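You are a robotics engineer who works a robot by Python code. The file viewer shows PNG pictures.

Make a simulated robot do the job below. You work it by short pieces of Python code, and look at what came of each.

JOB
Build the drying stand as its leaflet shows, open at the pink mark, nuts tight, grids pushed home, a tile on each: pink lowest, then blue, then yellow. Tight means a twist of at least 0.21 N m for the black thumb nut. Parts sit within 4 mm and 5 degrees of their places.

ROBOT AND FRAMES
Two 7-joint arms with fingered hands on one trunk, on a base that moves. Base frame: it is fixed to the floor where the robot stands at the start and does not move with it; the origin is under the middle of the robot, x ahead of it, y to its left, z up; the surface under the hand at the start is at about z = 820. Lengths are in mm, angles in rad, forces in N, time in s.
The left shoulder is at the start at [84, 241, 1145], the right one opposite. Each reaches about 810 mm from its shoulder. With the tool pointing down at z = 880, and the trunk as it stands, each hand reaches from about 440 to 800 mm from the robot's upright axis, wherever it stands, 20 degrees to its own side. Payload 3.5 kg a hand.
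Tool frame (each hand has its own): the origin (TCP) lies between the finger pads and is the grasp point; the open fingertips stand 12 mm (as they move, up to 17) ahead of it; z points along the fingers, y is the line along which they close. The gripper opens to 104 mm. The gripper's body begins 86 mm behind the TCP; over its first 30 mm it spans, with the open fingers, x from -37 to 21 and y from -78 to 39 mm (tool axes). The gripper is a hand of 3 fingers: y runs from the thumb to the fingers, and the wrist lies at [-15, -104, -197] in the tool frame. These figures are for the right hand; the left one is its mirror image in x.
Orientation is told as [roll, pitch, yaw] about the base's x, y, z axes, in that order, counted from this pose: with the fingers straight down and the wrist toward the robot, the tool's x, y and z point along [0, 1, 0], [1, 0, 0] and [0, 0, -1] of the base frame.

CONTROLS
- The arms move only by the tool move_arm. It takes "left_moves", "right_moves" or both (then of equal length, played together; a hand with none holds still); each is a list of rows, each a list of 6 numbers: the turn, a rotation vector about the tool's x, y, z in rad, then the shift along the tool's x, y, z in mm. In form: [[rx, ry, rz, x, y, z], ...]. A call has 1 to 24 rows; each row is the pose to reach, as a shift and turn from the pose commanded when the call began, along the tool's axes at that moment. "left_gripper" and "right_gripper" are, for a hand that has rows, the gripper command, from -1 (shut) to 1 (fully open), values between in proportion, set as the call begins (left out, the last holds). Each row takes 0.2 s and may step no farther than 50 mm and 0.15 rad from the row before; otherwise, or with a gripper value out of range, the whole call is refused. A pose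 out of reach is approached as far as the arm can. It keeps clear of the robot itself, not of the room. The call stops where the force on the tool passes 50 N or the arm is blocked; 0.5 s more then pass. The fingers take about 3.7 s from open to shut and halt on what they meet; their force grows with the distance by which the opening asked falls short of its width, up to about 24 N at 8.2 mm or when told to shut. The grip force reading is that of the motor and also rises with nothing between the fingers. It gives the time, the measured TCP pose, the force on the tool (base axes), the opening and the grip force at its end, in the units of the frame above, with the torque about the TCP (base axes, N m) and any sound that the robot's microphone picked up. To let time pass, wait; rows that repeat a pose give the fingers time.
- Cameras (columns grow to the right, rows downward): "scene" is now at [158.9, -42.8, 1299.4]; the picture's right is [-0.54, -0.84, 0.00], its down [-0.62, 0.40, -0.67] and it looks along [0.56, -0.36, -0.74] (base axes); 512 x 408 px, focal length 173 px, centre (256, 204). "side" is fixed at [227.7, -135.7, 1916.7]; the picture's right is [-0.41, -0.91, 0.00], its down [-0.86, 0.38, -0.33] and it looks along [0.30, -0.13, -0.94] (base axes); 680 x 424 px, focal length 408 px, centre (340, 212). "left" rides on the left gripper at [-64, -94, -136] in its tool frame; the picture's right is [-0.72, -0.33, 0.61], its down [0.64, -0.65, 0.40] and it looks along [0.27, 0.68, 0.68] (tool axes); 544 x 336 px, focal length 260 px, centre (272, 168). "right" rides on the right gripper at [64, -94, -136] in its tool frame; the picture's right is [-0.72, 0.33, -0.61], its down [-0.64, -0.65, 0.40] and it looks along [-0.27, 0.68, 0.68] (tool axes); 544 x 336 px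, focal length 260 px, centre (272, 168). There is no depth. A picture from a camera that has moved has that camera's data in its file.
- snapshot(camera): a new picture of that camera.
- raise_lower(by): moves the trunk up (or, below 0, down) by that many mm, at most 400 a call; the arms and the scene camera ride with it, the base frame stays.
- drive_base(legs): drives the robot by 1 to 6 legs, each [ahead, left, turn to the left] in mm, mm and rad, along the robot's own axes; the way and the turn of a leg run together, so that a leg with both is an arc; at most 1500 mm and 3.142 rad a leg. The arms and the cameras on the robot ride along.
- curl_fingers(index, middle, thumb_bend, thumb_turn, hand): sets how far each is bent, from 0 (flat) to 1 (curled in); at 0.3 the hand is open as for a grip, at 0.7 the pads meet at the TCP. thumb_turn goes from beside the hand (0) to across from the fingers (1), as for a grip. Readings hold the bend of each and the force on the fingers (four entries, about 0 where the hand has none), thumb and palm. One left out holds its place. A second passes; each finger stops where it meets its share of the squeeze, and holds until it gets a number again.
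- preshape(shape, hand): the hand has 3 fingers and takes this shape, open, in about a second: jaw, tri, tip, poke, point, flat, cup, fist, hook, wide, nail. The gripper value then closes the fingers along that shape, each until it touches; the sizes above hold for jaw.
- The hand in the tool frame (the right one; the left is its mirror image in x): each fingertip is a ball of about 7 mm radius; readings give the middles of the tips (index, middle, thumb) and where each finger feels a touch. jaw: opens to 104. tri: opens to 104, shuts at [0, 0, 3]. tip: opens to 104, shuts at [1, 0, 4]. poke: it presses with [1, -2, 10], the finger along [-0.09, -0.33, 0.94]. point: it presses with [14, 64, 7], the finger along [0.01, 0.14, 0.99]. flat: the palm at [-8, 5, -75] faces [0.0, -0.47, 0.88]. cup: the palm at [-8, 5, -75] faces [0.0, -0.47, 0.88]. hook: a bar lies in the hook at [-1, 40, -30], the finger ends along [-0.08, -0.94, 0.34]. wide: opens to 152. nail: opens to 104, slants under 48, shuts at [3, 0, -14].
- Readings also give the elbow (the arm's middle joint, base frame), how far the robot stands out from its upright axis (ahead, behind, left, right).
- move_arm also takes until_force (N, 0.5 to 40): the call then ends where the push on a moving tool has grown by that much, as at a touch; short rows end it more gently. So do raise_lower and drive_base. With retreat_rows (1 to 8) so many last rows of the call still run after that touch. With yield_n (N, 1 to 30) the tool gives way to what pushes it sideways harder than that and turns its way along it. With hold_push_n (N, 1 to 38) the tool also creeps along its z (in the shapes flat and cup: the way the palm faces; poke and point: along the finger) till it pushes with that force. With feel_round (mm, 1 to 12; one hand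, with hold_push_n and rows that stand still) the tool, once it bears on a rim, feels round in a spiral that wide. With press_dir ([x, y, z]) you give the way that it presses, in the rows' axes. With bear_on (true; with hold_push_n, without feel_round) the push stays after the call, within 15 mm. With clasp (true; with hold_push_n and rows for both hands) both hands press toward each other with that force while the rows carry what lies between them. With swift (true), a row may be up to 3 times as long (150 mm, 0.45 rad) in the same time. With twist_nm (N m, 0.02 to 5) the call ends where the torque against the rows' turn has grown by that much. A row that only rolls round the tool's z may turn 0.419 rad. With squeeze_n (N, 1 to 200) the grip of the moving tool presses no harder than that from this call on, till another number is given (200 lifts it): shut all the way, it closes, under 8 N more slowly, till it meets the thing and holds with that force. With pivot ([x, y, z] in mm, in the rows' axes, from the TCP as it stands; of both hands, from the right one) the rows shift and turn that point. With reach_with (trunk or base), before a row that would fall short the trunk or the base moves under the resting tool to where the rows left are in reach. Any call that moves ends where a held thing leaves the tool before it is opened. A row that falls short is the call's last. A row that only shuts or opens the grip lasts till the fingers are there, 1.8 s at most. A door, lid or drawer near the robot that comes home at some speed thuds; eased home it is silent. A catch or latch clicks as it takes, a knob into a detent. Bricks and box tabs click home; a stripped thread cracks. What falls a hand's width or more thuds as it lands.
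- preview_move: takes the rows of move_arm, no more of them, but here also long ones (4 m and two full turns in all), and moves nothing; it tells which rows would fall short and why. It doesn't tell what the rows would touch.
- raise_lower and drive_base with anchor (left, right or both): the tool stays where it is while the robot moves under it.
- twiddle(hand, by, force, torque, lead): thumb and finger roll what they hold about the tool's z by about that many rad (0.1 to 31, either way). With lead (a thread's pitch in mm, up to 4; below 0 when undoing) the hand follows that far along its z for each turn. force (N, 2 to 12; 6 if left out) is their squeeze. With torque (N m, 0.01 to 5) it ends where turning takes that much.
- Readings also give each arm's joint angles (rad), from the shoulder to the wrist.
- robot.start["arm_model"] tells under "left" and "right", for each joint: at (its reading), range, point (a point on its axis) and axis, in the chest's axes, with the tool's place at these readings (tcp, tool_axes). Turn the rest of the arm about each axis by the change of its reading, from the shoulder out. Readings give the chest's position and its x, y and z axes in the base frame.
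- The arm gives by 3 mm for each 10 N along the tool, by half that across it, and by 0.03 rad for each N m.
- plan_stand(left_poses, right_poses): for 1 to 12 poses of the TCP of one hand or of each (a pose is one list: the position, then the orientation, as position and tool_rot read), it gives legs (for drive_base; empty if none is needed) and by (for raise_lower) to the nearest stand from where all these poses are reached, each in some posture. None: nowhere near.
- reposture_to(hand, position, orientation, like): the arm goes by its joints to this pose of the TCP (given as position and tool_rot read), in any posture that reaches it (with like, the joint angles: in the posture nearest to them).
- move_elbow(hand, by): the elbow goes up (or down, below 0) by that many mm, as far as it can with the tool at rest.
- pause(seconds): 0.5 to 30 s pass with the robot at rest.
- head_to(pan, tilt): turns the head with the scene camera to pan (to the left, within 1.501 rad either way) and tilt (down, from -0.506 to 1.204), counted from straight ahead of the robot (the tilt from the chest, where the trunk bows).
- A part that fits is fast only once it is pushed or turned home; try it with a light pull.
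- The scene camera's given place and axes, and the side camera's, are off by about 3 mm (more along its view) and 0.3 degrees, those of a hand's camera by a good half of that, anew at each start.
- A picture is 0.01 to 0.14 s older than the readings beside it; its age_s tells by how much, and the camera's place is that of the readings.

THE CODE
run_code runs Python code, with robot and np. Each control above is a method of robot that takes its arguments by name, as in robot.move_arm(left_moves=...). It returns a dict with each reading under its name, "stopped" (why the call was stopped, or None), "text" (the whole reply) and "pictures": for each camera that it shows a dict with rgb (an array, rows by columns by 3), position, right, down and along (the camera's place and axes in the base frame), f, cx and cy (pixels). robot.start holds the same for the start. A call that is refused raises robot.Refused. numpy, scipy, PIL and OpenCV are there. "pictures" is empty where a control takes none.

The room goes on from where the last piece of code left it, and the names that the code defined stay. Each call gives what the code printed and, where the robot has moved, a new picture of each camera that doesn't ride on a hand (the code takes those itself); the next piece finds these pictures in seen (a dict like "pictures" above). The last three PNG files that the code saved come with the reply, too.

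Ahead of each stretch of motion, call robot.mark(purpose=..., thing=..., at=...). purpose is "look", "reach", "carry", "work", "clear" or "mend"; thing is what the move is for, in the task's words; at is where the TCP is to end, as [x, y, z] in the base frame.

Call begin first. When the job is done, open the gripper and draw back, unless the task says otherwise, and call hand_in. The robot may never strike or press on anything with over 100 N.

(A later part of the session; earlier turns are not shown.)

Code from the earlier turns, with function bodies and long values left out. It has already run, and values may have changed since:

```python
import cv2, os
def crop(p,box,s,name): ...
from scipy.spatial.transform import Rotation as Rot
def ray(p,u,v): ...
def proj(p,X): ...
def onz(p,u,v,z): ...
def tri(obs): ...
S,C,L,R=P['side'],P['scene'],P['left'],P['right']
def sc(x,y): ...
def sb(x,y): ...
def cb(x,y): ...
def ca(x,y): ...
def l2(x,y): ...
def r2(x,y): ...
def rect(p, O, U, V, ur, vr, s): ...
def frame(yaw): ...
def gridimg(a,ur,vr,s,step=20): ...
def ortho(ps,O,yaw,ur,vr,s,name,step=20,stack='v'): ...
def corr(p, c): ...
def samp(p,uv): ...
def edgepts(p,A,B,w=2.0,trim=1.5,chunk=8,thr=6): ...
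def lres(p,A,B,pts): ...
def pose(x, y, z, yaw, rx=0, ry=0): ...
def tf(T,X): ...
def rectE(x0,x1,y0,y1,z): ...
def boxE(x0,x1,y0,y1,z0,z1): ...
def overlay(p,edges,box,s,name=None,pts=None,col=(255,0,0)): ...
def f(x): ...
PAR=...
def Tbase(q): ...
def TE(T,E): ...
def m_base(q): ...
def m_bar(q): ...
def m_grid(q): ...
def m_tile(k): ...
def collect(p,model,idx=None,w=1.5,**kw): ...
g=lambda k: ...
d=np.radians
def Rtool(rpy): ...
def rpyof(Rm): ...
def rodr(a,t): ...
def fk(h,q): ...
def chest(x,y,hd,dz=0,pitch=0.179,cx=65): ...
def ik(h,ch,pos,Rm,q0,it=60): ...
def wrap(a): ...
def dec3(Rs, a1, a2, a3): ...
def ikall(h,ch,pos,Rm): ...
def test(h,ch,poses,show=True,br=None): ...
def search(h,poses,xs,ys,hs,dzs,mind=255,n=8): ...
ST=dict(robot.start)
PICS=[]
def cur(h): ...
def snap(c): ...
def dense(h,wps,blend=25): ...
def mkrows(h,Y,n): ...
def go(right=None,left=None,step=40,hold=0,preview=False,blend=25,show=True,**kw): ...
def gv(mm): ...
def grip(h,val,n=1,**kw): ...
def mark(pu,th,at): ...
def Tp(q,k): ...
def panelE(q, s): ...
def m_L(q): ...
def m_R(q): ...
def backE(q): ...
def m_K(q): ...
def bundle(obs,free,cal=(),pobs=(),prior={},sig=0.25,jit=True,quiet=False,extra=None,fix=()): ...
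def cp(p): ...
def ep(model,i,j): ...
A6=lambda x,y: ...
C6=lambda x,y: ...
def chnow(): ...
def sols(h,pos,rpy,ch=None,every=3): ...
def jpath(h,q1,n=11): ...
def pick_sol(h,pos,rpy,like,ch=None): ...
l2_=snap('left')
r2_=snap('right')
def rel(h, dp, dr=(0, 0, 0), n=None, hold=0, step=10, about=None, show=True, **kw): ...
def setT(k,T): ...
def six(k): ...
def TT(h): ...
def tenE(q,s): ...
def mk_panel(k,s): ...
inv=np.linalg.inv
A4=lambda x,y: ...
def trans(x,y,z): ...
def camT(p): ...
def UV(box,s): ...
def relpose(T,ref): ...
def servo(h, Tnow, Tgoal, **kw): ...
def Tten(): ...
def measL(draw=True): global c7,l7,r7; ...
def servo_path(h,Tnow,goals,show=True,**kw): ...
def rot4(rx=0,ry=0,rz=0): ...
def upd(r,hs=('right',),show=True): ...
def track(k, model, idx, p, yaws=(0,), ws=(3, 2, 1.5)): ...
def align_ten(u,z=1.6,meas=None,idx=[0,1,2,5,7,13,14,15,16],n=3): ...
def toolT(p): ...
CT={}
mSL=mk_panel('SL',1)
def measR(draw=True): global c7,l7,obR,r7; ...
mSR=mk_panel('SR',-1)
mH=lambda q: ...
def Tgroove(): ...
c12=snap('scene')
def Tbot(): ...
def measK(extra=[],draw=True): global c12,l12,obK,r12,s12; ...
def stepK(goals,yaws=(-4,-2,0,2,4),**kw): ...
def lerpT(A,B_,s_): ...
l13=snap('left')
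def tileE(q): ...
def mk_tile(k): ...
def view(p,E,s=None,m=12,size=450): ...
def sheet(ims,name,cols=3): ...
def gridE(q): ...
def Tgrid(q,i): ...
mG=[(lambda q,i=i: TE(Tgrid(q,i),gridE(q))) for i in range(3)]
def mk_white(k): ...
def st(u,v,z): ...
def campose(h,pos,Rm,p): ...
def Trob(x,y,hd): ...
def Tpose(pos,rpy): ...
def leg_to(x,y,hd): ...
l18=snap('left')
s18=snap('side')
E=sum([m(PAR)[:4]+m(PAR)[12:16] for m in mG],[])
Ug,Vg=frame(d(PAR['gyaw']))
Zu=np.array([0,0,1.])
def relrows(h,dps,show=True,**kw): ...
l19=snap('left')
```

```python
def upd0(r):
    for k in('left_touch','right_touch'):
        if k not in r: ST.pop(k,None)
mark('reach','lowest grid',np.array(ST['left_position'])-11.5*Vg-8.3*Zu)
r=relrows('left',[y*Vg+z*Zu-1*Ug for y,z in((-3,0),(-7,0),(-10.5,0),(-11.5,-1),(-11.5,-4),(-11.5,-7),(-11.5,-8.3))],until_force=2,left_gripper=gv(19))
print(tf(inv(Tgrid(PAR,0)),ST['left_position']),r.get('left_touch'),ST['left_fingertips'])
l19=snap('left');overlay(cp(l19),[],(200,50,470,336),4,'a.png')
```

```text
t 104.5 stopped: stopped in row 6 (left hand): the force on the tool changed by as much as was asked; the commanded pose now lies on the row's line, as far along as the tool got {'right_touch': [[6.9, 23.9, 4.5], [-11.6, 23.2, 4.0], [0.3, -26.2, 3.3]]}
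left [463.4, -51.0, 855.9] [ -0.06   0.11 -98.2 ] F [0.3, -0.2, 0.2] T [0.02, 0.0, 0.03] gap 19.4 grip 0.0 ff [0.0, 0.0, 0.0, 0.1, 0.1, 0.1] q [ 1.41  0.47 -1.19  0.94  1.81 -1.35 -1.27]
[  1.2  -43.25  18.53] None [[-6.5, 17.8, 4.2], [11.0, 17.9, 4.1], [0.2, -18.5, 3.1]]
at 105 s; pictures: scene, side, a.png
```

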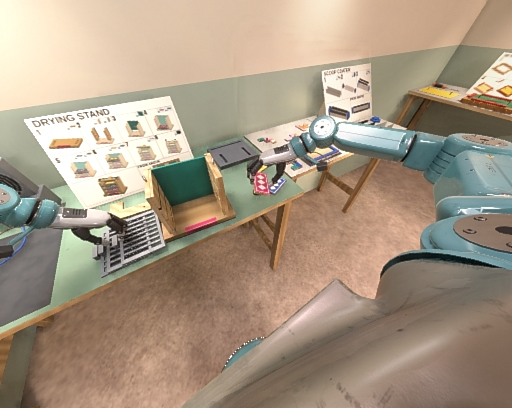

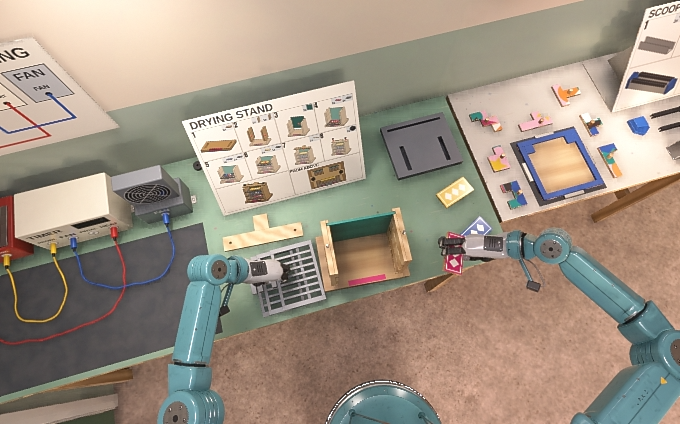

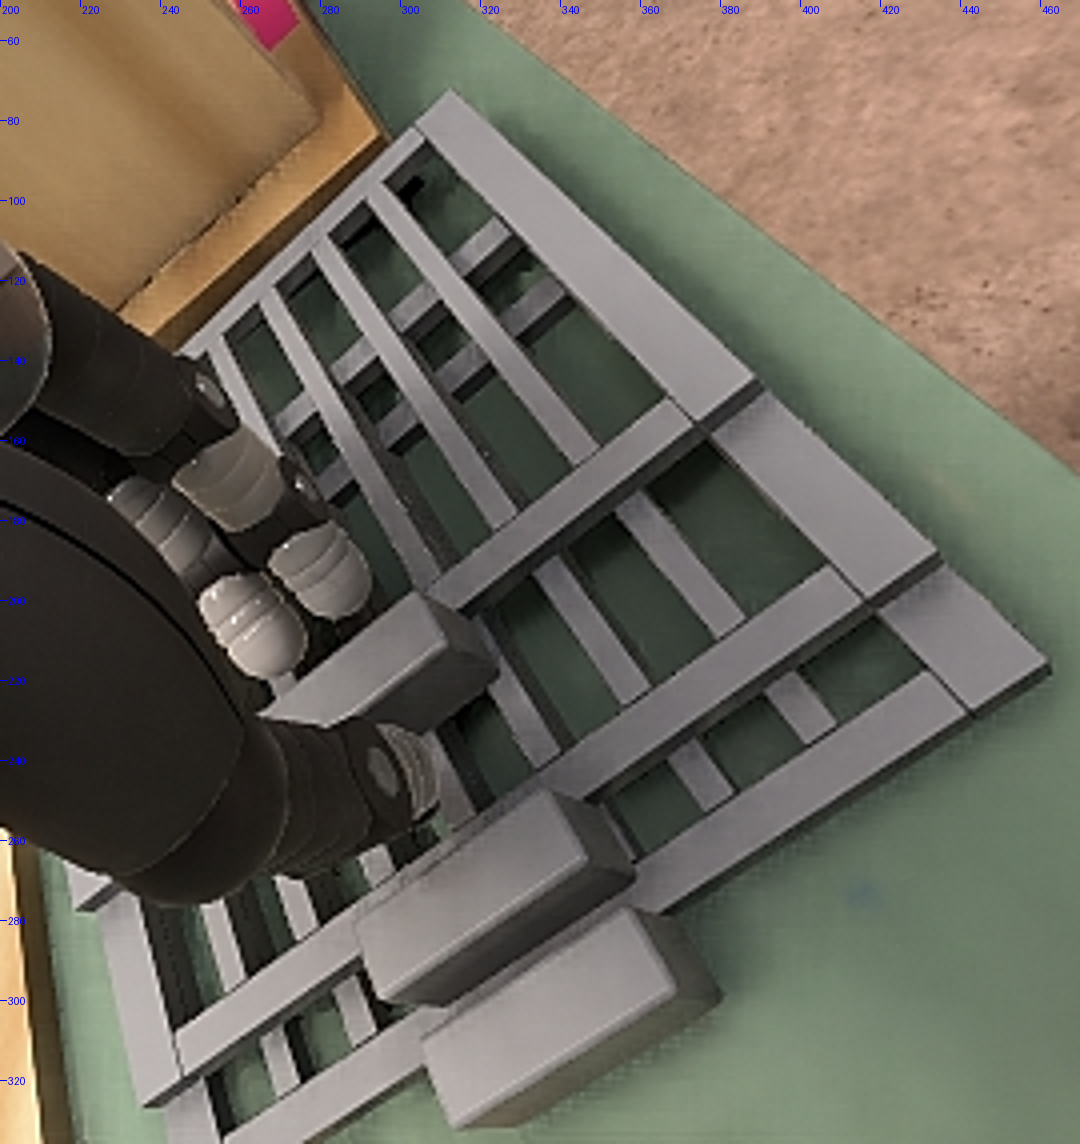

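```python
setT('H',Tgrid(PAR,0)@trans(0,19.5,0));mH=lambda q: TE(Tp(q,'H'),gridE(q))
setT('G2',Tgrid(PAR,1));mG2=lambda q: TE(Tp(q,'G2'),gridE(q))
for w in(3,2,1.5):
    bundle([collect(l19,mH,[0,1,2,12,13,14],w=w),collect(l19,mG2,[0,12,13,14,15],w=w),collect(l19,mG[2],[0,1,12,13,14,15],w=w),collect(l19,mSL,[0,6],w=2),collect(l19,m_base,[0],w=2)],['Hx','Hy','Hyaw','G2x','G2y','G2yaw','hh'],quiet=w>1.5)
def toolC(p): return camT(corr(p,p.get('J',np.zeros(6))))@inv(CT[p['cam']])
print(relpose(Tp(PAR,'H'),Tgrid(PAR,0)),relpose(Tp(PAR,'G2'),Tgrid(PAR,1)),tf(inv(Tgrid(PAR,0)),toolC(l19)[:3,3]))
c19=snap('scene');r19=snap('right')
overlay(cp(c19),mH(PAR)[12:]+mG2(PAR)[12:],(60,205,130,265),14,'a.png')
overlay(cp(PICS[3]) if False else cp(l13),[],(190,0,260,40),12,'b.png')
overlay(cp(c12),[],(0,130,70,215),10,'c.png')
```

```text
Hx=455.47±0.14  Hy=-113.63±0.12  Hyaw=-98.83±0.11  G2x=461.03±0.15  G2y=-76.18±0.08  G2yaw=-98.29±0.10  hh=19.26±0.19 | med 0.23 max 2.2
(array([ 0.06, 19.86,  0.  ]), array([ 0.  ,  0.  , -0.58])) (array([-0.07,  0.  ,  0.  ]), array([ 0.  ,  0.  , -0.04])) [  1.36 -45.16  19.37]
at 105 s; pictures: a.png, b.png, c.png
```

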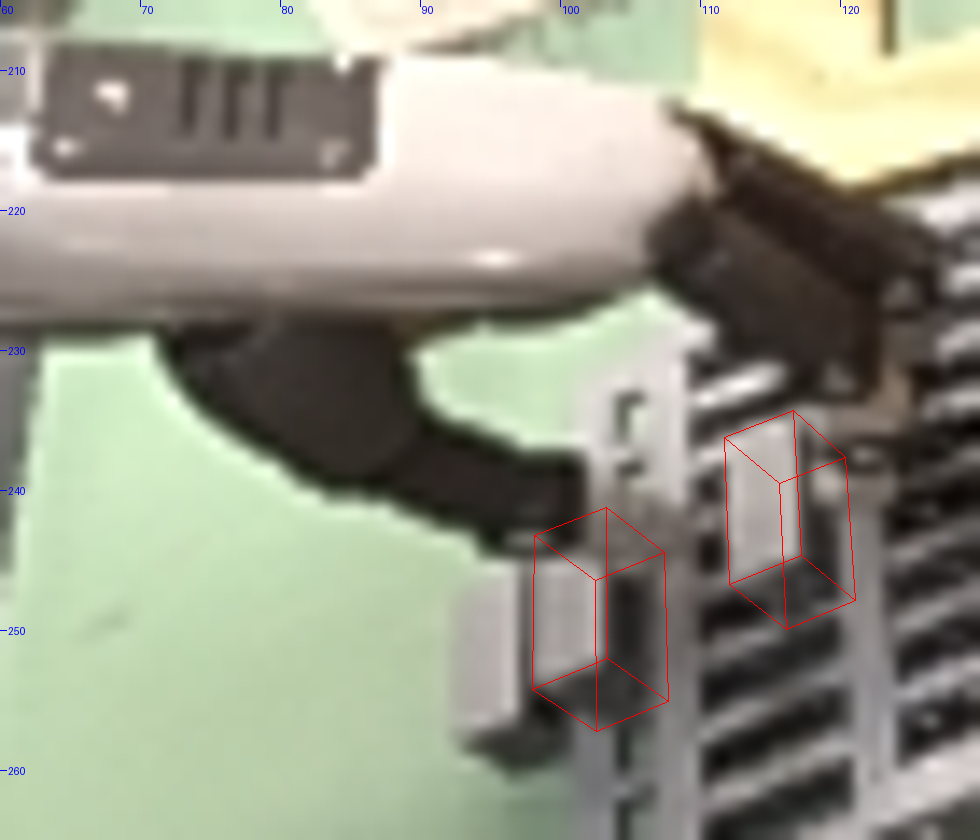

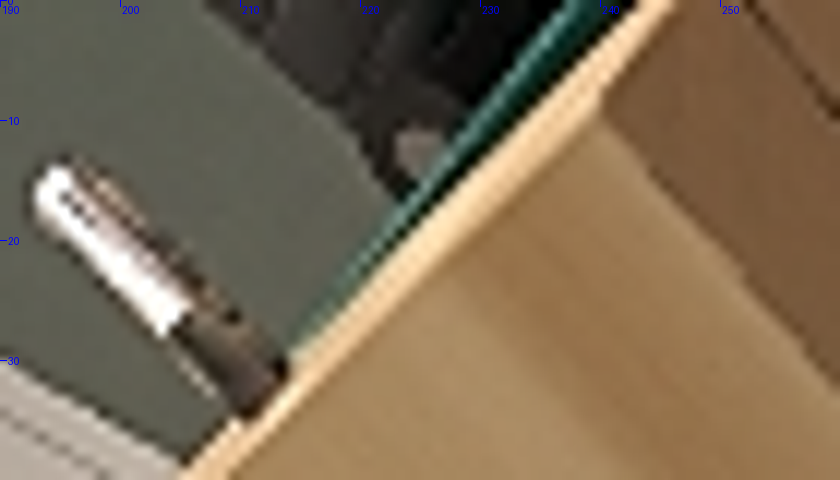

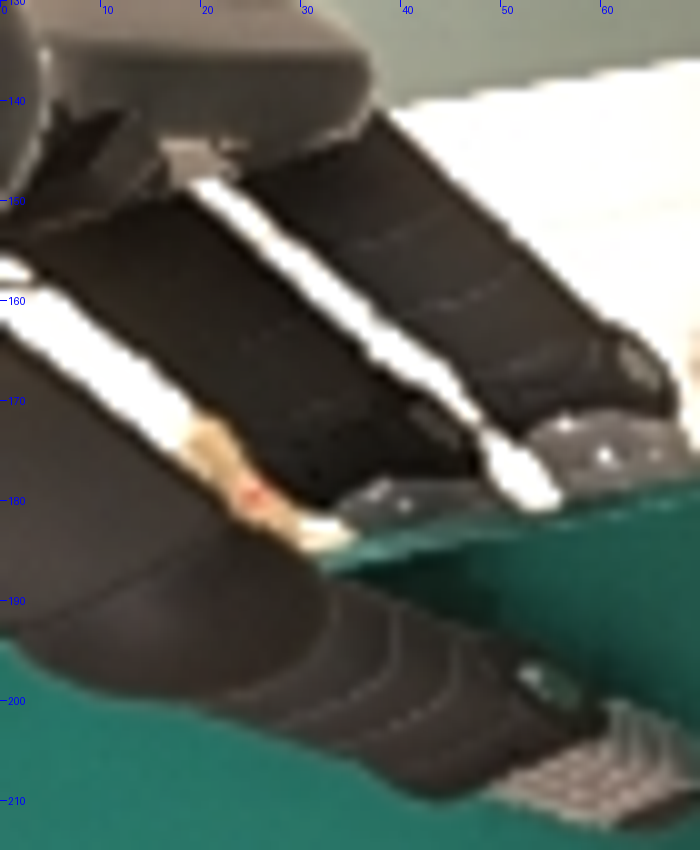

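```python
r=relrows('left',[y*Vg+z*Zu for y,z in((4,0),(6.5,-1.5),(7,-3.5),(7,-5.3))],until_force=2)
def measpick(i=1,draw=True):
    global l19
    l19=snap('left')
    for w in(3,2,1.5):
        ob=[collect(l19,mH,[0,1,2,12,13,14],w=w),collect(l19,mSL,[0,6],w=2),collect(l19,m_base,[0],w=2)];fr=['Hx','Hy','Hyaw']
        if i<=2: ob+=[collect(l19,mG[2],[0,1,12,13,14,15],w=w)]
        if i==1: ob+=[collect(l19,mG2,[0,12,13,14,15],w=w)];fr+=['G2x','G2y','G2yaw']
        bundle(ob,fr,quiet=True)
    print('grid',relpose(Tp(PAR,'H'),Tgrid(PAR,i-1)),'TCP in held grid',tf(inv(Tp(PAR,'H')),toolC(l19)[:3,3]))
    if draw: overlay(cp(l19),mH(PAR)[:4],(200,50,470,336),3,'a.png')
measpick();print(relpose(Tp(PAR,'G2'),Tgrid(PAR,1)))
```

```text
t 105.9 stopped: None {'left_touch': [None, None, [-0.4, -10.2, 2.5]], 'right_touch': [[5.8, 24.4, 4.6], [-10.0, 24.1, 4.5], [-0.2, -25.8, 2.8]]}
left [462.6, -57.5, 852.1] [  0.     0.11 -98.09] F [0.1, -0.4, 0.4] T [0.0, 0.0, 0.01] gap 19.6 grip 0.0 ff [0.1, 0.0, 0.1, 0.0, 0.5, 0.1] q [ 1.4   0.45 -1.19  0.94  1.8  -1.34 -1.26]
grid (array([ 0.07, 19.08,  0.  ]), array([0.  , 0.  , 0.79])) TCP in held grid [  0.8  -57.38  14.84]
(array([-0.08,  0.09,  0.  ]), array([ 0.  ,  0.  , -0.02]))
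at 106 s; pictures: scene, side, a.png
```

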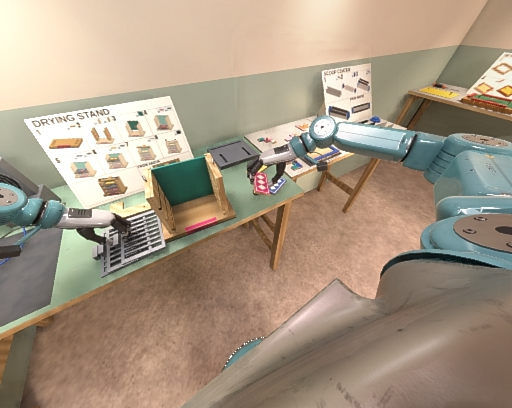

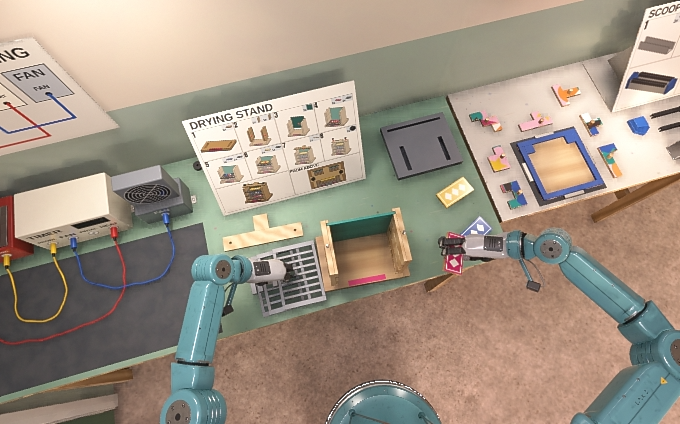

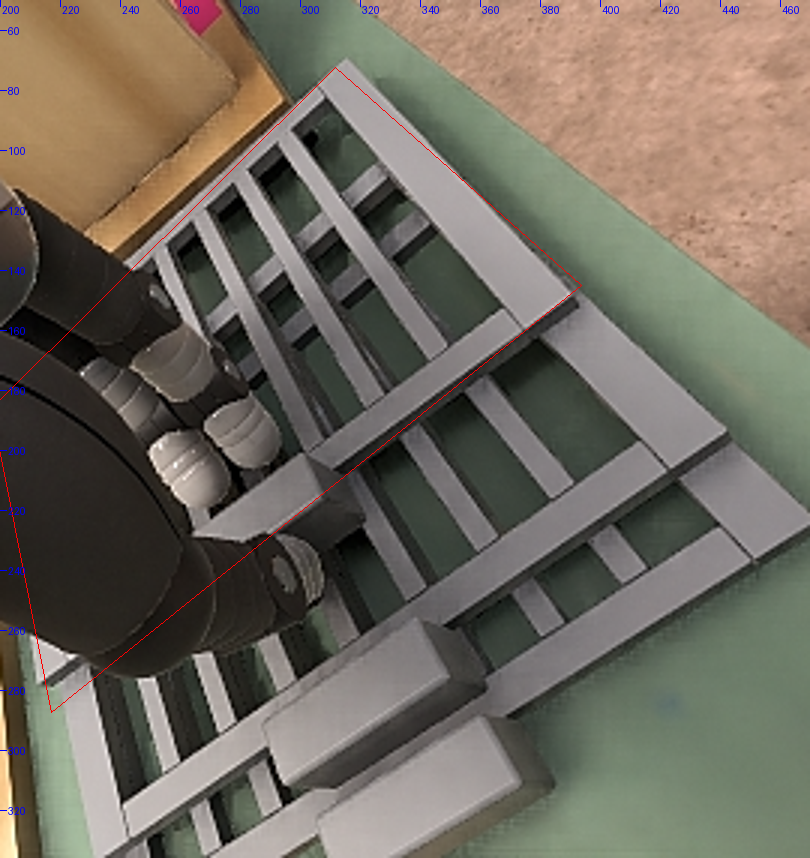

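```python
setT('H',Tgrid(PAR,0)@trans(1,23,0)@rot4(rz=-3));measpick()
p0,Rc=cur('left');dyaw=PAR['Hyaw']-PAR['gyaw']
upd(robot.move_arm(left_moves=[[0,0,float(-d(dyaw))]+[float(x) for x in Rc.T@(-2.7*Vg-1.2*Zu)]],left_gripper=-1,squeeze_n=15),('left',))
l20=snap('left');INH=inv(toolT(l20))@Tp(PAR,'H');IG=[0,1,2,4,12,13,14]
print(track('H',mH,IG,l20,yaws=(-3,0,3)));INH=inv(toolT(l20))@Tp(PAR,'H');print(INH)
mark('carry','lowest grid',st(0,-200,875))
relrows('left',[y*Vg+z*Zu for y,z in((-0.5,4),(-2,12),(-6,22),(-10,32),(-12,38))])
l20=snap('left');setT('H',toolT(l20)@INH);print(track('H',mH,IG,l20,yaws=(-3,0,3)));print(inv(toolT(l20))@Tp(PAR,'H'),[PAR[k] for k in six('H')])
overlay(cp(l20),mH(PAR)[:4]+mH(PAR)[12:16],(200,50,470,336),4,'a.png')
```

```text
grid (array([ 0.95, 23.71,  0.  ]), array([ 0.  ,  0.  , -2.82])) TCP in held grid [  3.71 -61.85  14.68]
t 106.5 stopped: None {'left_touch': [[-6.1, 4.0, 3.6], [11.5, 4.7, 3.6], [-0.7, -8.6, 3.7]], 'right_touch': [[5.6, 24.1, 3.8], [-10.7, 23.8, 4.3], [-0.3, -25.6, 2.8]]}
left [461.2, -55.3, 850.1] [  -0.06    0.   -101.24] F [-0.7, -0.5, 0.9] T [-0.01, 0.04, 0.0] gap 7.1 grip 5.1 ff [1.2, 1.3, 0.0, 0.0, 2.0, 0.1] q [ 1.41  0.43 -1.18  0.89  1.81 -1.38 -1.33]
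65
[[-1.    0.01 -0.01  3.97]
 [ 0.01  1.   -0.02 66.32]
 [ 0.01 -0.02 -1.   16.61]
 [ 0.    0.    0.    1.  ]]
t 107.9 stopped: None {'left_touch': [[-6.7, 5.7, 3.6], [11.3, 4.7, 4.2], [0.1, -6.6, 2.4]], 'right_touch': [[6.4, 24.8, 3.6], [-10.8, 24.2, 3.7], [1.1, -26.2, 3.8]]}
left [464.8, -43.2, 887.6] [  -0.11    0.11 -101.07] F [0.1, 0.2, -0.4] T [0.04, 0.0, 0.01] gap 7.0 grip 15.4 ff [9.2, 5.1, 0.0, 0.0, 14.4, 0.0] q [ 1.46  0.47 -1.16  0.92  1.82 -1.45 -1.29]
43
[[-1.    0.03 -0.03  5.17]
 [ 0.03  1.    0.01 65.61]
 [ 0.03  0.01 -1.   17.37]
 [ 0.    0.    0.    1.  ]] [np.float64(458.0765459888386), np.float64(-107.03981966390681), np.float64(870.6359255381751), np.float64(-99.31195786181323), np.float64(-0.72661502464724), np.float64(1.516844181556614)]
at 108 s; pictures: scene, side, a.png
```

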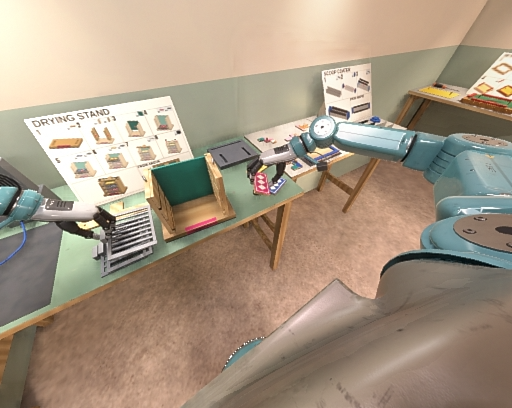

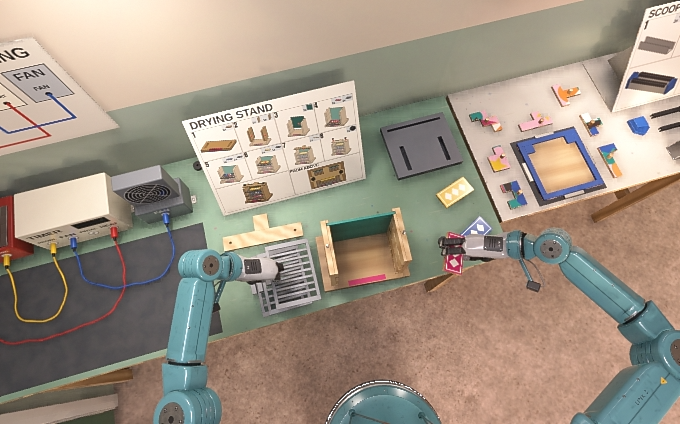

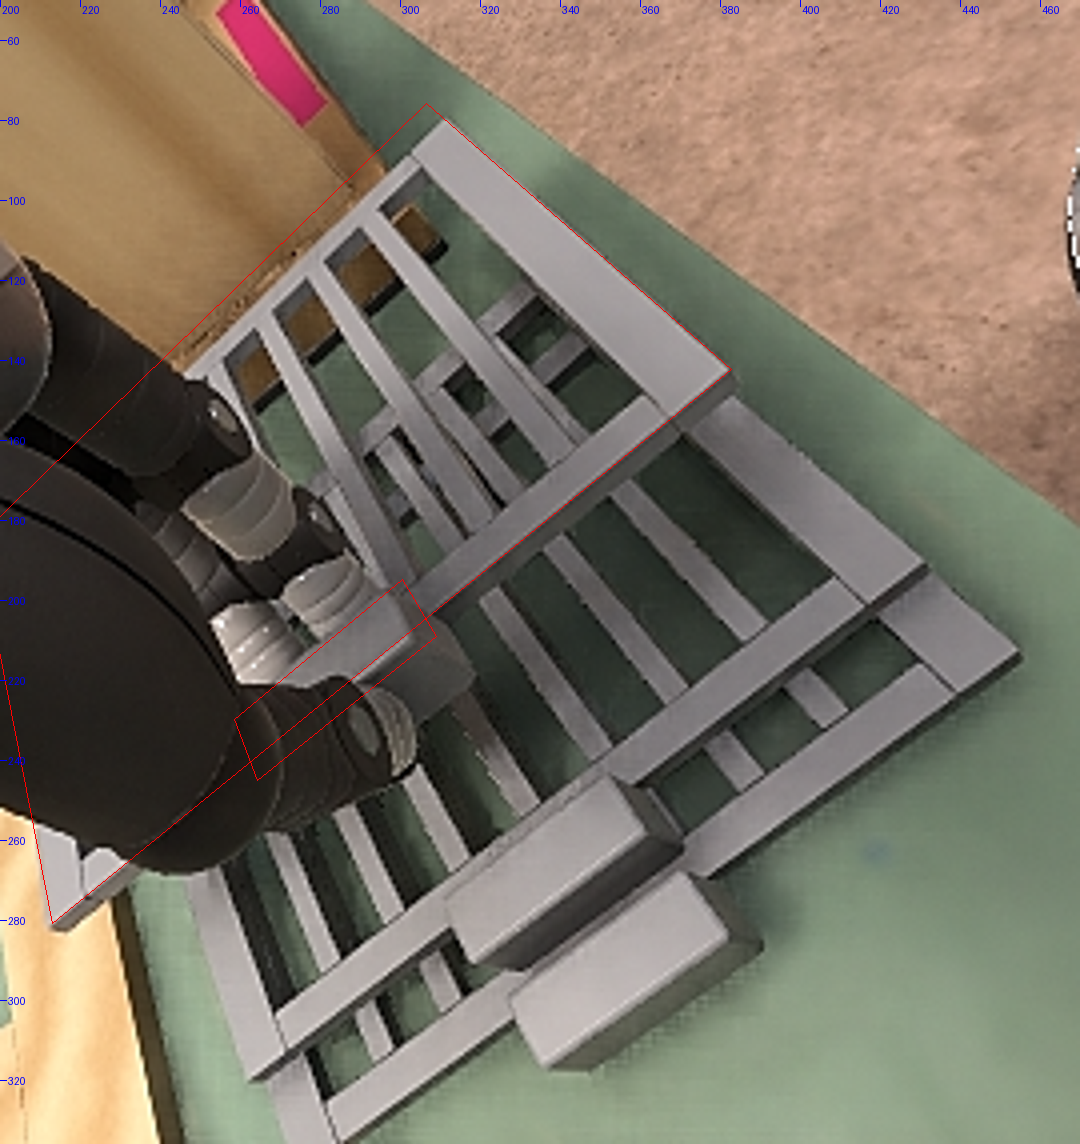

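```python
PAR.update(sp=18.2,swd=5,rw=12,fw=8)
def gridE(q):
    w,dd=q['gw']/2,q['gd']/2
    E=boxE(-w,w,-dd,dd,0,-q['gt'])+boxE(-q['hw']/2,q['hw']/2,-dd-q['ht'],-dd,q['hh']-q['gt'],-q['gt'])
    e=dd-q['fw'];E.append(((w-q['rw'],-e,0),(w-q['rw'],e,0))) #24
    for k in(3,2,1):
        for s_ in(1,-1): x=k*q['sp']+s_*q['swd']/2;E.append(((x,-e,0),(x,e,0))) #25..30
    return E
MASK={'left':np.array([(0,140),(160,100),(202,100),(255,143),(283,178),(294,195),(288,210),(307,228),(307,246),(272,264),(240,272),(200,253),(160,234),(60,336),(0,336)],np.float32)}
MASK['right']=MASK['left']*[-1,1]+[544,0];MASK['right']=MASK['right'].astype(np.float32)
def collect(p,model,idx=None,w=1.5,**kw):
    E=model(PAR);q=cp(p);samp(p,np.zeros((1,2)));q['_f']=p['_f'];out=[]
    for i in (range(len(E)) if idx is None else idx):
        e=edgepts(q,*E[i],w=w,**kw)
        if p['cam'] in MASK and len(e): e=e[[cv2.pointPolygonTest(MASK[p['cam']],(float(x),float(y)),False)<0 for x,y in e]]
        if len(e): out.append((i,e))
    return (p,model,out)
for w in(2,1.2): bundle([collect(l18,mG[0],[24,25,26,27,28],w=w),collect(L,mG[0],[2,3],w=w)],['sp','swd','rw'],jit=False)
a=UV((200,50),4)
po=[(l20,ep(mH,1,1),a(445,119)),(l20,ep(mH,1,0),a(731,368)),(l20,ep(mH,0,0),a(53,923)),(l20,ep(mH,13,0),a(412,637)),(l20,ep(mH,13,1),a(384,583))]
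bundle([],six('H'),pobs=po,jit=False)
IG=[0,1,2,3,4,12,13,24,25,26,27,28]
for w in(2,1.5): bundle([collect(l20,mH,IG,w=w)],six('H'),jit=False)
INH=inv(toolT(l20))@Tp(PAR,'H');print(INH)
overlay(cp(l20),[mH(PAR)[i] for i in IG],(200,50,420,300),4,'a.png')
```

```text
sp=18.03±0.02  swd=5.65±0.12  rw=11.73±0.12 | med 0.14 max 1.4
sp=18.03±0.02  swd=5.64±0.12  rw=11.70±0.12 | med 0.12 max 0.5
Hx=458.54±0.20  Hy=-106.26±0.40  Hz=867.26±0.41  Hyaw=-100.52±0.14  Hrx=-5.83±0.27  Hry=-0.86±0.22 | med 0.34 max 3.0
Hx=458.51±0.06  Hy=-104.75±0.21  Hz=869.25±0.18  Hyaw=-100.28±0.08  Hrx=-5.59±0.12  Hry=-0.16±0.11 | med 0.34 max 2.0
Hx=458.51±0.06  Hy=-104.77±0.22  Hz=869.25±0.18  Hyaw=-100.28±0.08  Hrx=-5.60±0.12  Hry=-0.17±0.11 | med 0.34 max 1.9
[[-1.    0.01  0.    5.16]
 [ 0.01  1.    0.09 63.3 ]
 [-0.    0.09 -1.   18.77]
 [ 0.    0.    0.    1.  ]]
at 108 s; pictures: a.png
```

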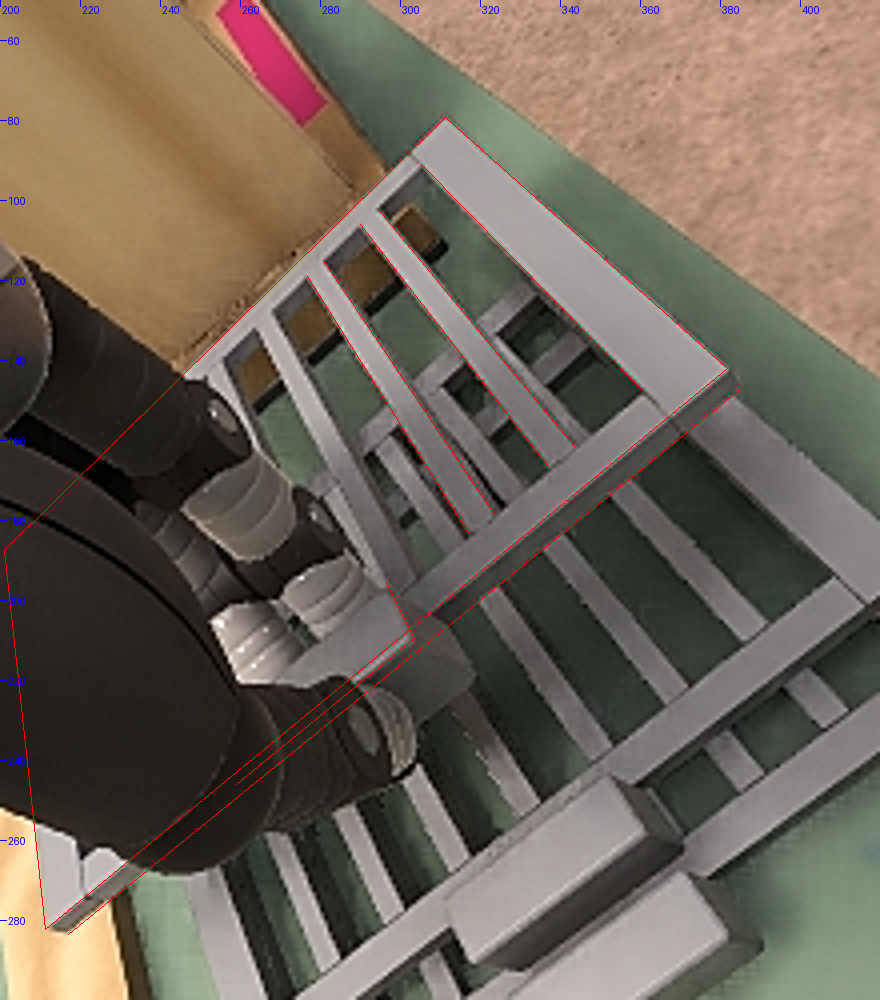

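```python
def Tslot(k):
    # frame at the groove entrance: origin on the front plane, groove mid height
    a=tf(Tp(PAR,'SL'),[6,-PAR['pd']/2,-PAR[k]]);b=tf(Tp(PAR,'SR'),[-6,-PAR['pd']/2,-PAR[k]])
    return pose(*((a+b)/2),(PAR['SLyaw']+PAR['SRyaw'])/2)
def Tlead(): return Tp(PAR,'H')@trans(0,PAR['gd']/2,-PAR['gt']/2)
def carry_grid(k,preview=False,back=14):
    Tg=Tslot(k)@trans(0,-back-PAR['gd']/2,PAR['gt']/2)@inv(INH)
    zt=Tg[2,3];p0,Rc=cur('left')
    def wp(u,v,yaw,z): return (st(u,v,z),rodr([0,0,1],d(yaw))@Tg[:3,:3])
    LW=[wp(-215,-150,-70,max(p0[2],(p0[2]+zt)/2)),wp(-110,-228,-25,zt+8),wp(-15,-215,-2,zt+1),(Tg[:3,3],Tg[:3,:3])]
    Y=dense('left',LW);dm=1e9
    for y in Y[::5]:
        T=np.eye(4);T[:3,3]=y[:3];T[:3,:3]=y[3:].reshape(3,3)
        poly=tf(inv(Tbase(PAR))@T@INH,[[-83,-58,0],[83,-58,0],[83,58,0],[-83,58,0]])[:,:2].astype(np.float32)
        for q in [(-96,v) for v in range(-65,66,10)]+[(u,-65) for u in(-90,-77,77,90,96)]: dm=min(dm,-cv2.pointPolygonTest(poly,(float(q[0]),float(q[1])),True))
    print('least clearance',dm)
    go(left=LW,preview=preview,step=30)
carry_grid('g3',True)
```

```text
least clearance 9.19106567696401
20 every row is in reach
left fingertips at the last pose, as now bent (base frame): [[240.0, -255.0, 874.0], [246.0, -238.0, 874.0], [221.0, -244.0, 873.0]]
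at 108 s; pictures: scene, side
```

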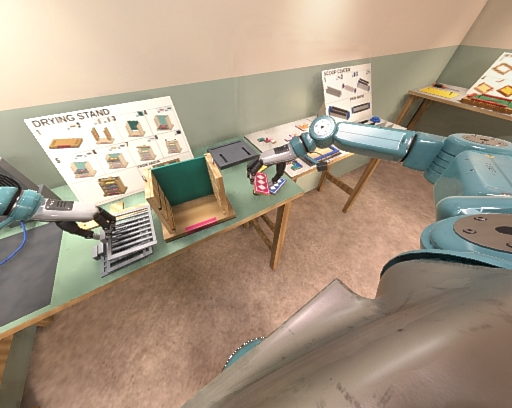

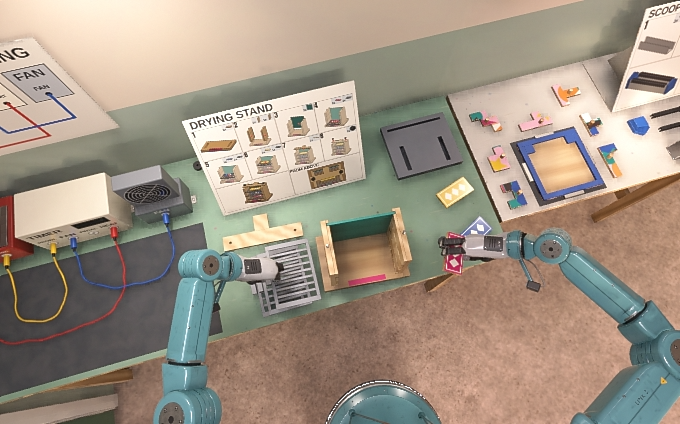

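```python
def carry_grid(k,preview=False,back=17,right=None):
    Tg=Tslot(k)@trans(0,-back-PAR['gd']/2,PAR['gt']/2+2)@inv(INH)
    zt=Tg[2,3];p0,Rc=cur('left');u0=tf(inv(Tbase(PAR)),p0)[0]
    def wp(u,v,yaw,z): return (st(u,v,z),rodr([0,0,1],d(yaw))@Tg[:3,:3])
    LW=[wp(min(u0,-236),-150,-70,max(p0[2],(p0[2]+zt)/2)),wp(-125,-236,-25,zt+8),wp(-20,-222,-2,zt+1),(Tg[:3,3],Tg[:3,:3])]
    Y=dense('left',LW);dm=1e9
    for y in Y[::5]:
        T=np.eye(4);T[:3,3]=y[:3];T[:3,:3]=y[3:].reshape(3,3)
        poly=tf(inv(Tbase(PAR))@T@INH,[[-83,-58,0],[83,-58,0],[83,58,0],[-83,58,0]])[:,:2].astype(np.float32)
        for q in [(-96,v) for v in range(-65,66,10)]+[(u,-65) for u in(-90,-77,77,90,96)]: dm=min(dm,-cv2.pointPolygonTest(poly,(float(q[0]),float(q[1])),True))
    print('least clearance',dm)
    Yd=dense('left',LW);pv=robot.preview_move(left_moves=mkrows('left',Yd,22))['text'];print(pv.split('\n')[0])
    if not preview and dm>12 and pv.startswith('every'): go(left=LW,right=right,step=30);return True
def track2(k,model,idx,p,about,yaws=(0,),pits=(0,),rolls=(0,),ws=(3,2,1.5)):
    T0=Tp(PAR,k);best=None
    for y in yaws:
      for x in pits:
       for ro in rolls:
        setT(k,T0@trans(*about)@rot4(rx=x,ry=ro,rz=y)@trans(*(-np.array(about))))
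        for w in ws: bundle([collect(p,model,idx,w=w)],six(k),jit=False,quiet=True,prior={kk:(PAR[kk],2) for kk in six(k)})
        o=collect(p,model,idx,w=1.5,thr=15);E=model(PAR);sc_=sum((np.abs(lres(cp(p),*E[i],e))<0.5).sum() for i,e in o[2])
        if best is None or sc_>best[0]: best=(sc_,Tp(PAR,k))
    setT(k,best[1]);return best[0]
def trackG(wide=True):
    global INH,l20
    l20=snap('left');setT('H',toolT(l20)@INH)
    s_=track2('H',mH,IG,l20,(0,-64,10),**(dict(yaws=(-5,-2.5,0,2.5,5),pits=(-5,-2.5,0,2.5)) if wide else dict(yaws=(-2,0,2),pits=(-2,0,2))))
    INH=inv(toolT(l20))@Tp(PAR,'H');print('score',s_,'in hand',INH[:3,3],np.degrees(Rot.from_matrix(INH[:3,:3]@np.diag([-1,1,-1])).as_rotvec()))
if carry_grid('g3'):
    trackG();r20=snap('right')
    E=[mH(PAR)[i] for i in range(12)]+[m(PAR)[i] for m in(mSL,mSR) for i in(4,5,17,18)]
    overlay(cp(l20),E,(0,0,544,336),2.5,'a.png');overlay(cp(r20),E,(0,0,330,200),4,'b.png')
```

```text
least clearance 18.327934305129922
left hand would fall short: row 15, 16 (row 15: joint 4 at its end (1 is at the shoulder); short by 13.0 mm and 0.07 rad; another posture of the arm reaches the last pose; with reach_with the robot looks for a place from which the rows are in reach)
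at 108 s; pictures: scene, side
```

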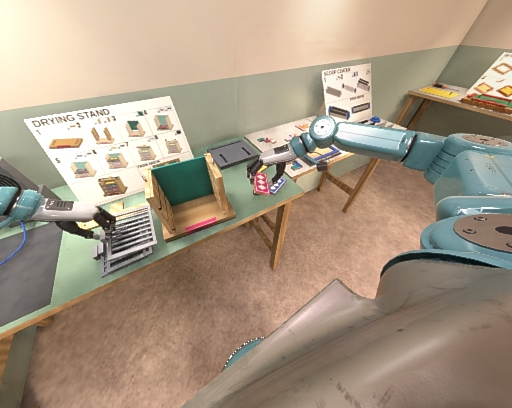

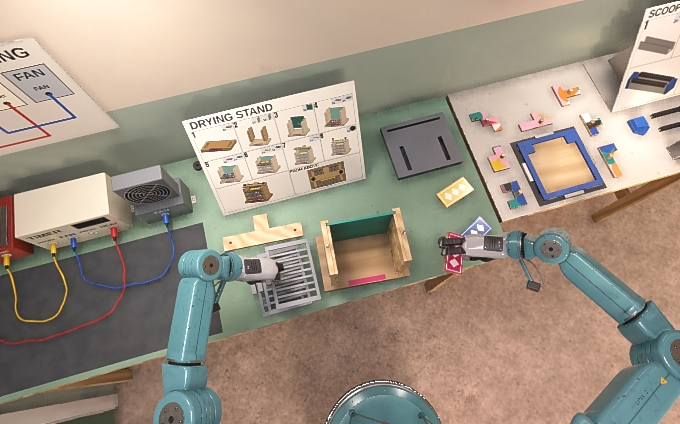

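```python
def carry_grid(k,preview=False,back=16,right=None):
    Tg=Tslot(k)@trans(0,-back-PAR['gd']/2,PAR['gt']/2+2)@inv(INH)
    zt=Tg[2,3];p0,Rc=cur('left');u0=tf(inv(Tbase(PAR)),p0)[0]
    def wp(u,v,yaw,z): return (st(u,v,z),rodr([0,0,1],d(yaw))@Tg[:3,:3])
    LW=[wp(min(u0,-238),-165,-84,max(p0[2],(p0[2]+zt)/2)),wp(-110,-222,-62,zt+8),wp(-30,-234,-30,zt+3),wp(-2,-219,-6,zt),(Tg[:3,3],Tg[:3,:3])]
    Y=dense('left',LW);dm=1e9
    for y in Y[::5]:
        T=np.eye(4);T[:3,3]=y[:3];T[:3,:3]=y[3:].reshape(3,3)
        poly=tf(inv(Tbase(PAR))@T@INH,[[-83,-58,0],[83,-58,0],[83,58,0],[-83,58,0]])[:,:2].astype(np.float32)
        for q in [(-96,v) for v in range(-65,66,10)]+[(u,-65) for u in(-90,-77,77,90,96)]: dm=min(dm,-cv2.pointPolygonTest(poly,(float(q[0]),float(q[1])),True))
    print('least clearance',dm)
    pv=robot.preview_move(left_moves=mkrows('left',Y,22))['text'];print(pv.split('\n')[0])
    if not preview and dm>12 and pv.startswith('every'): go(left=LW,right=right,step=28);return True
if carry_grid('g3'):
    trackG();r20=snap('right')
    E=[mH(PAR)[i] for i in range(12)]+[m(PAR)[i] for m in(mSL,mSR) for i in(4,5,17,18)]
    overlay(cp(l20),E,(0,0,544,336),2.5,'a.png');overlay(cp(r20),E,(0,0,330,200),4,'b.png')
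```

```text
least clearance 7.751126750548883
every row is in reach
at 108 s; pictures: scene, side
```

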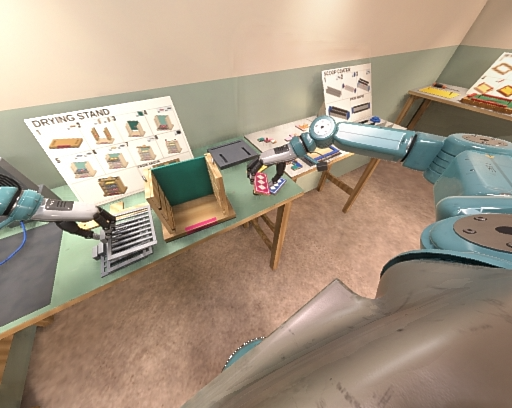

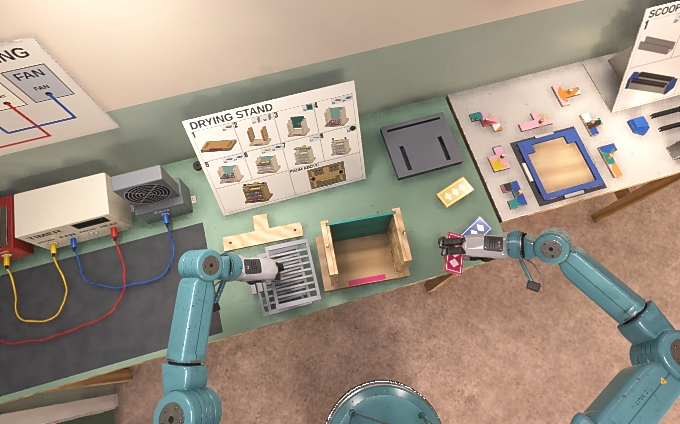

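```python
GW=[(-240,-195,-84),(-110,-226,-64),(-30,-236,-30),(-2,-220,-6)]
def carry_grid(k,preview=False,back=16,right=None):
    Tg=Tslot(k)@trans(0,-back-PAR['gd']/2,PAR['gt']/2+2)@inv(INH)
    zt=Tg[2,3];p0,Rc=cur('left');u0=tf(inv(Tbase(PAR)),p0)[0]
    def wp(u,v,yaw,z): return (st(u,v,z),rodr([0,0,1],d(yaw))@Tg[:3,:3])
    LW=[wp(min(u0,GW[0][0]),*GW[0][1:],max(p0[2],(p0[2]+zt)/2)),wp(*GW[1],zt+8),wp(*GW[2],zt+3),wp(*GW[3],zt),(Tg[:3,3],Tg[:3,:3])]
    Y=dense('left',LW);dm=1e9
    for y in Y[::5]:
        T=np.eye(4);T[:3,3]=y[:3];T[:3,:3]=y[3:].reshape(3,3)
        poly=tf(inv(Tbase(PAR))@T@INH,[[-83,-58,0],[83,-58,0],[83,58,0],[-83,58,0]])[:,:2].astype(np.float32)
        for q in [(-96,v) for v in range(-65,66,10)]+[(u,-65) for u in(-90,-77,77,90,96)]: dm=min(dm,-cv2.pointPolygonTest(poly,(float(q[0]),float(q[1])),True))
    print('least clearance',dm)
    pv=robot.preview_move(left_moves=mkrows('left',Y,22))['text'];print(pv.split('\n')[0])
    if not preview and dm>12 and pv.startswith('every'): go(left=LW,right=right,step=28);return True
if carry_grid('g3'):
    trackG();r20=snap('right')
    E=[mH(PAR)[i] for i in range(12)]+[m(PAR)[i] for m in(mSL,mSR) for i in(4,5,17,18)]
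    overlay(cp(l20),E,(0,0,544,336),2.5,'a.png');overlay(cp(r20),E,(0,0,330,200),4,'b.png')
```

```text
least clearance 15.21351482086037
left hand would fall short: row 17, 18, 19 (row 17: the arm would meet the robot's body; short by 10.0 mm and 0.122 rad; another posture of the arm reaches the last pose; with reach_with the robot looks for a place from which the rows are in reach)
at 108 s; pictures: scene, side
```

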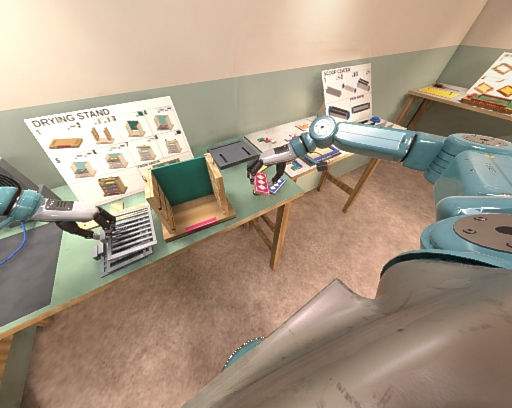

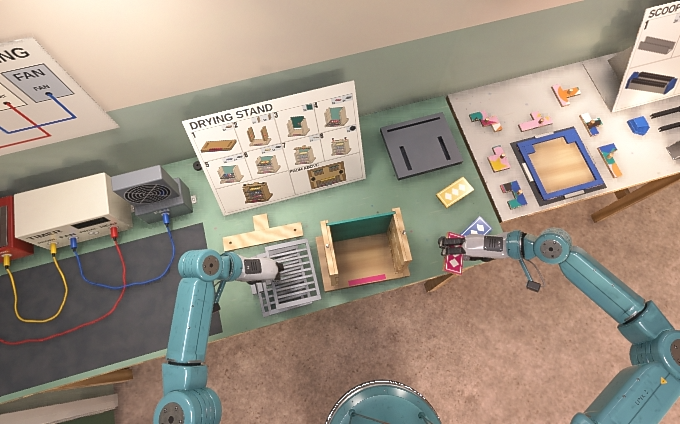

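```python
GW=[(-242,-192,-84),(-110,-216,-68),(-20,-212,-36),(6,-212,-9)]
if carry_grid('g3'):
    trackG();r20=snap('right')
    E=[mH(PAR)[i] for i in range(12)]+[m(PAR)[i] for m in(mSL,mSR) for i in(4,5,17,18)]
    overlay(cp(l20),E,(0,0,544,336),2.5,'a.png');overlay(cp(r20),E,(0,0,330,200),4,'b.png')
```

```text
least clearance 13.767504740088338
every row is in reach
t 113.0 stopped: None {'left_touch': [[-6.1, 6.0, 4.3], [11.3, 5.1, 3.1], [-0.5, -6.5, 3.3]], 'right_touch': [[6.1, 23.4, 4.6], [-11.2, 24.0, 3.8], [0.5, -26.0, 2.7]]}
left [229.3, -246.9, 878.7] [  0.    -5.27 -14.95] F [0.1, 0.0, -0.4] T [-0.01, 0.05, -0.01] gap 6.9 grip 14.6 ff [8.7, 5.1, 0.0, 0.0, 13.8, 0.1] q [ 1.05  0.06 -1.37  2.14  0.19 -2.    1.34]
score 100 in hand [ 4.5  63.22 17.87] [ 4.64  0.26 -0.27]
at 113 s; pictures: scene, side, a.png, b.png
```

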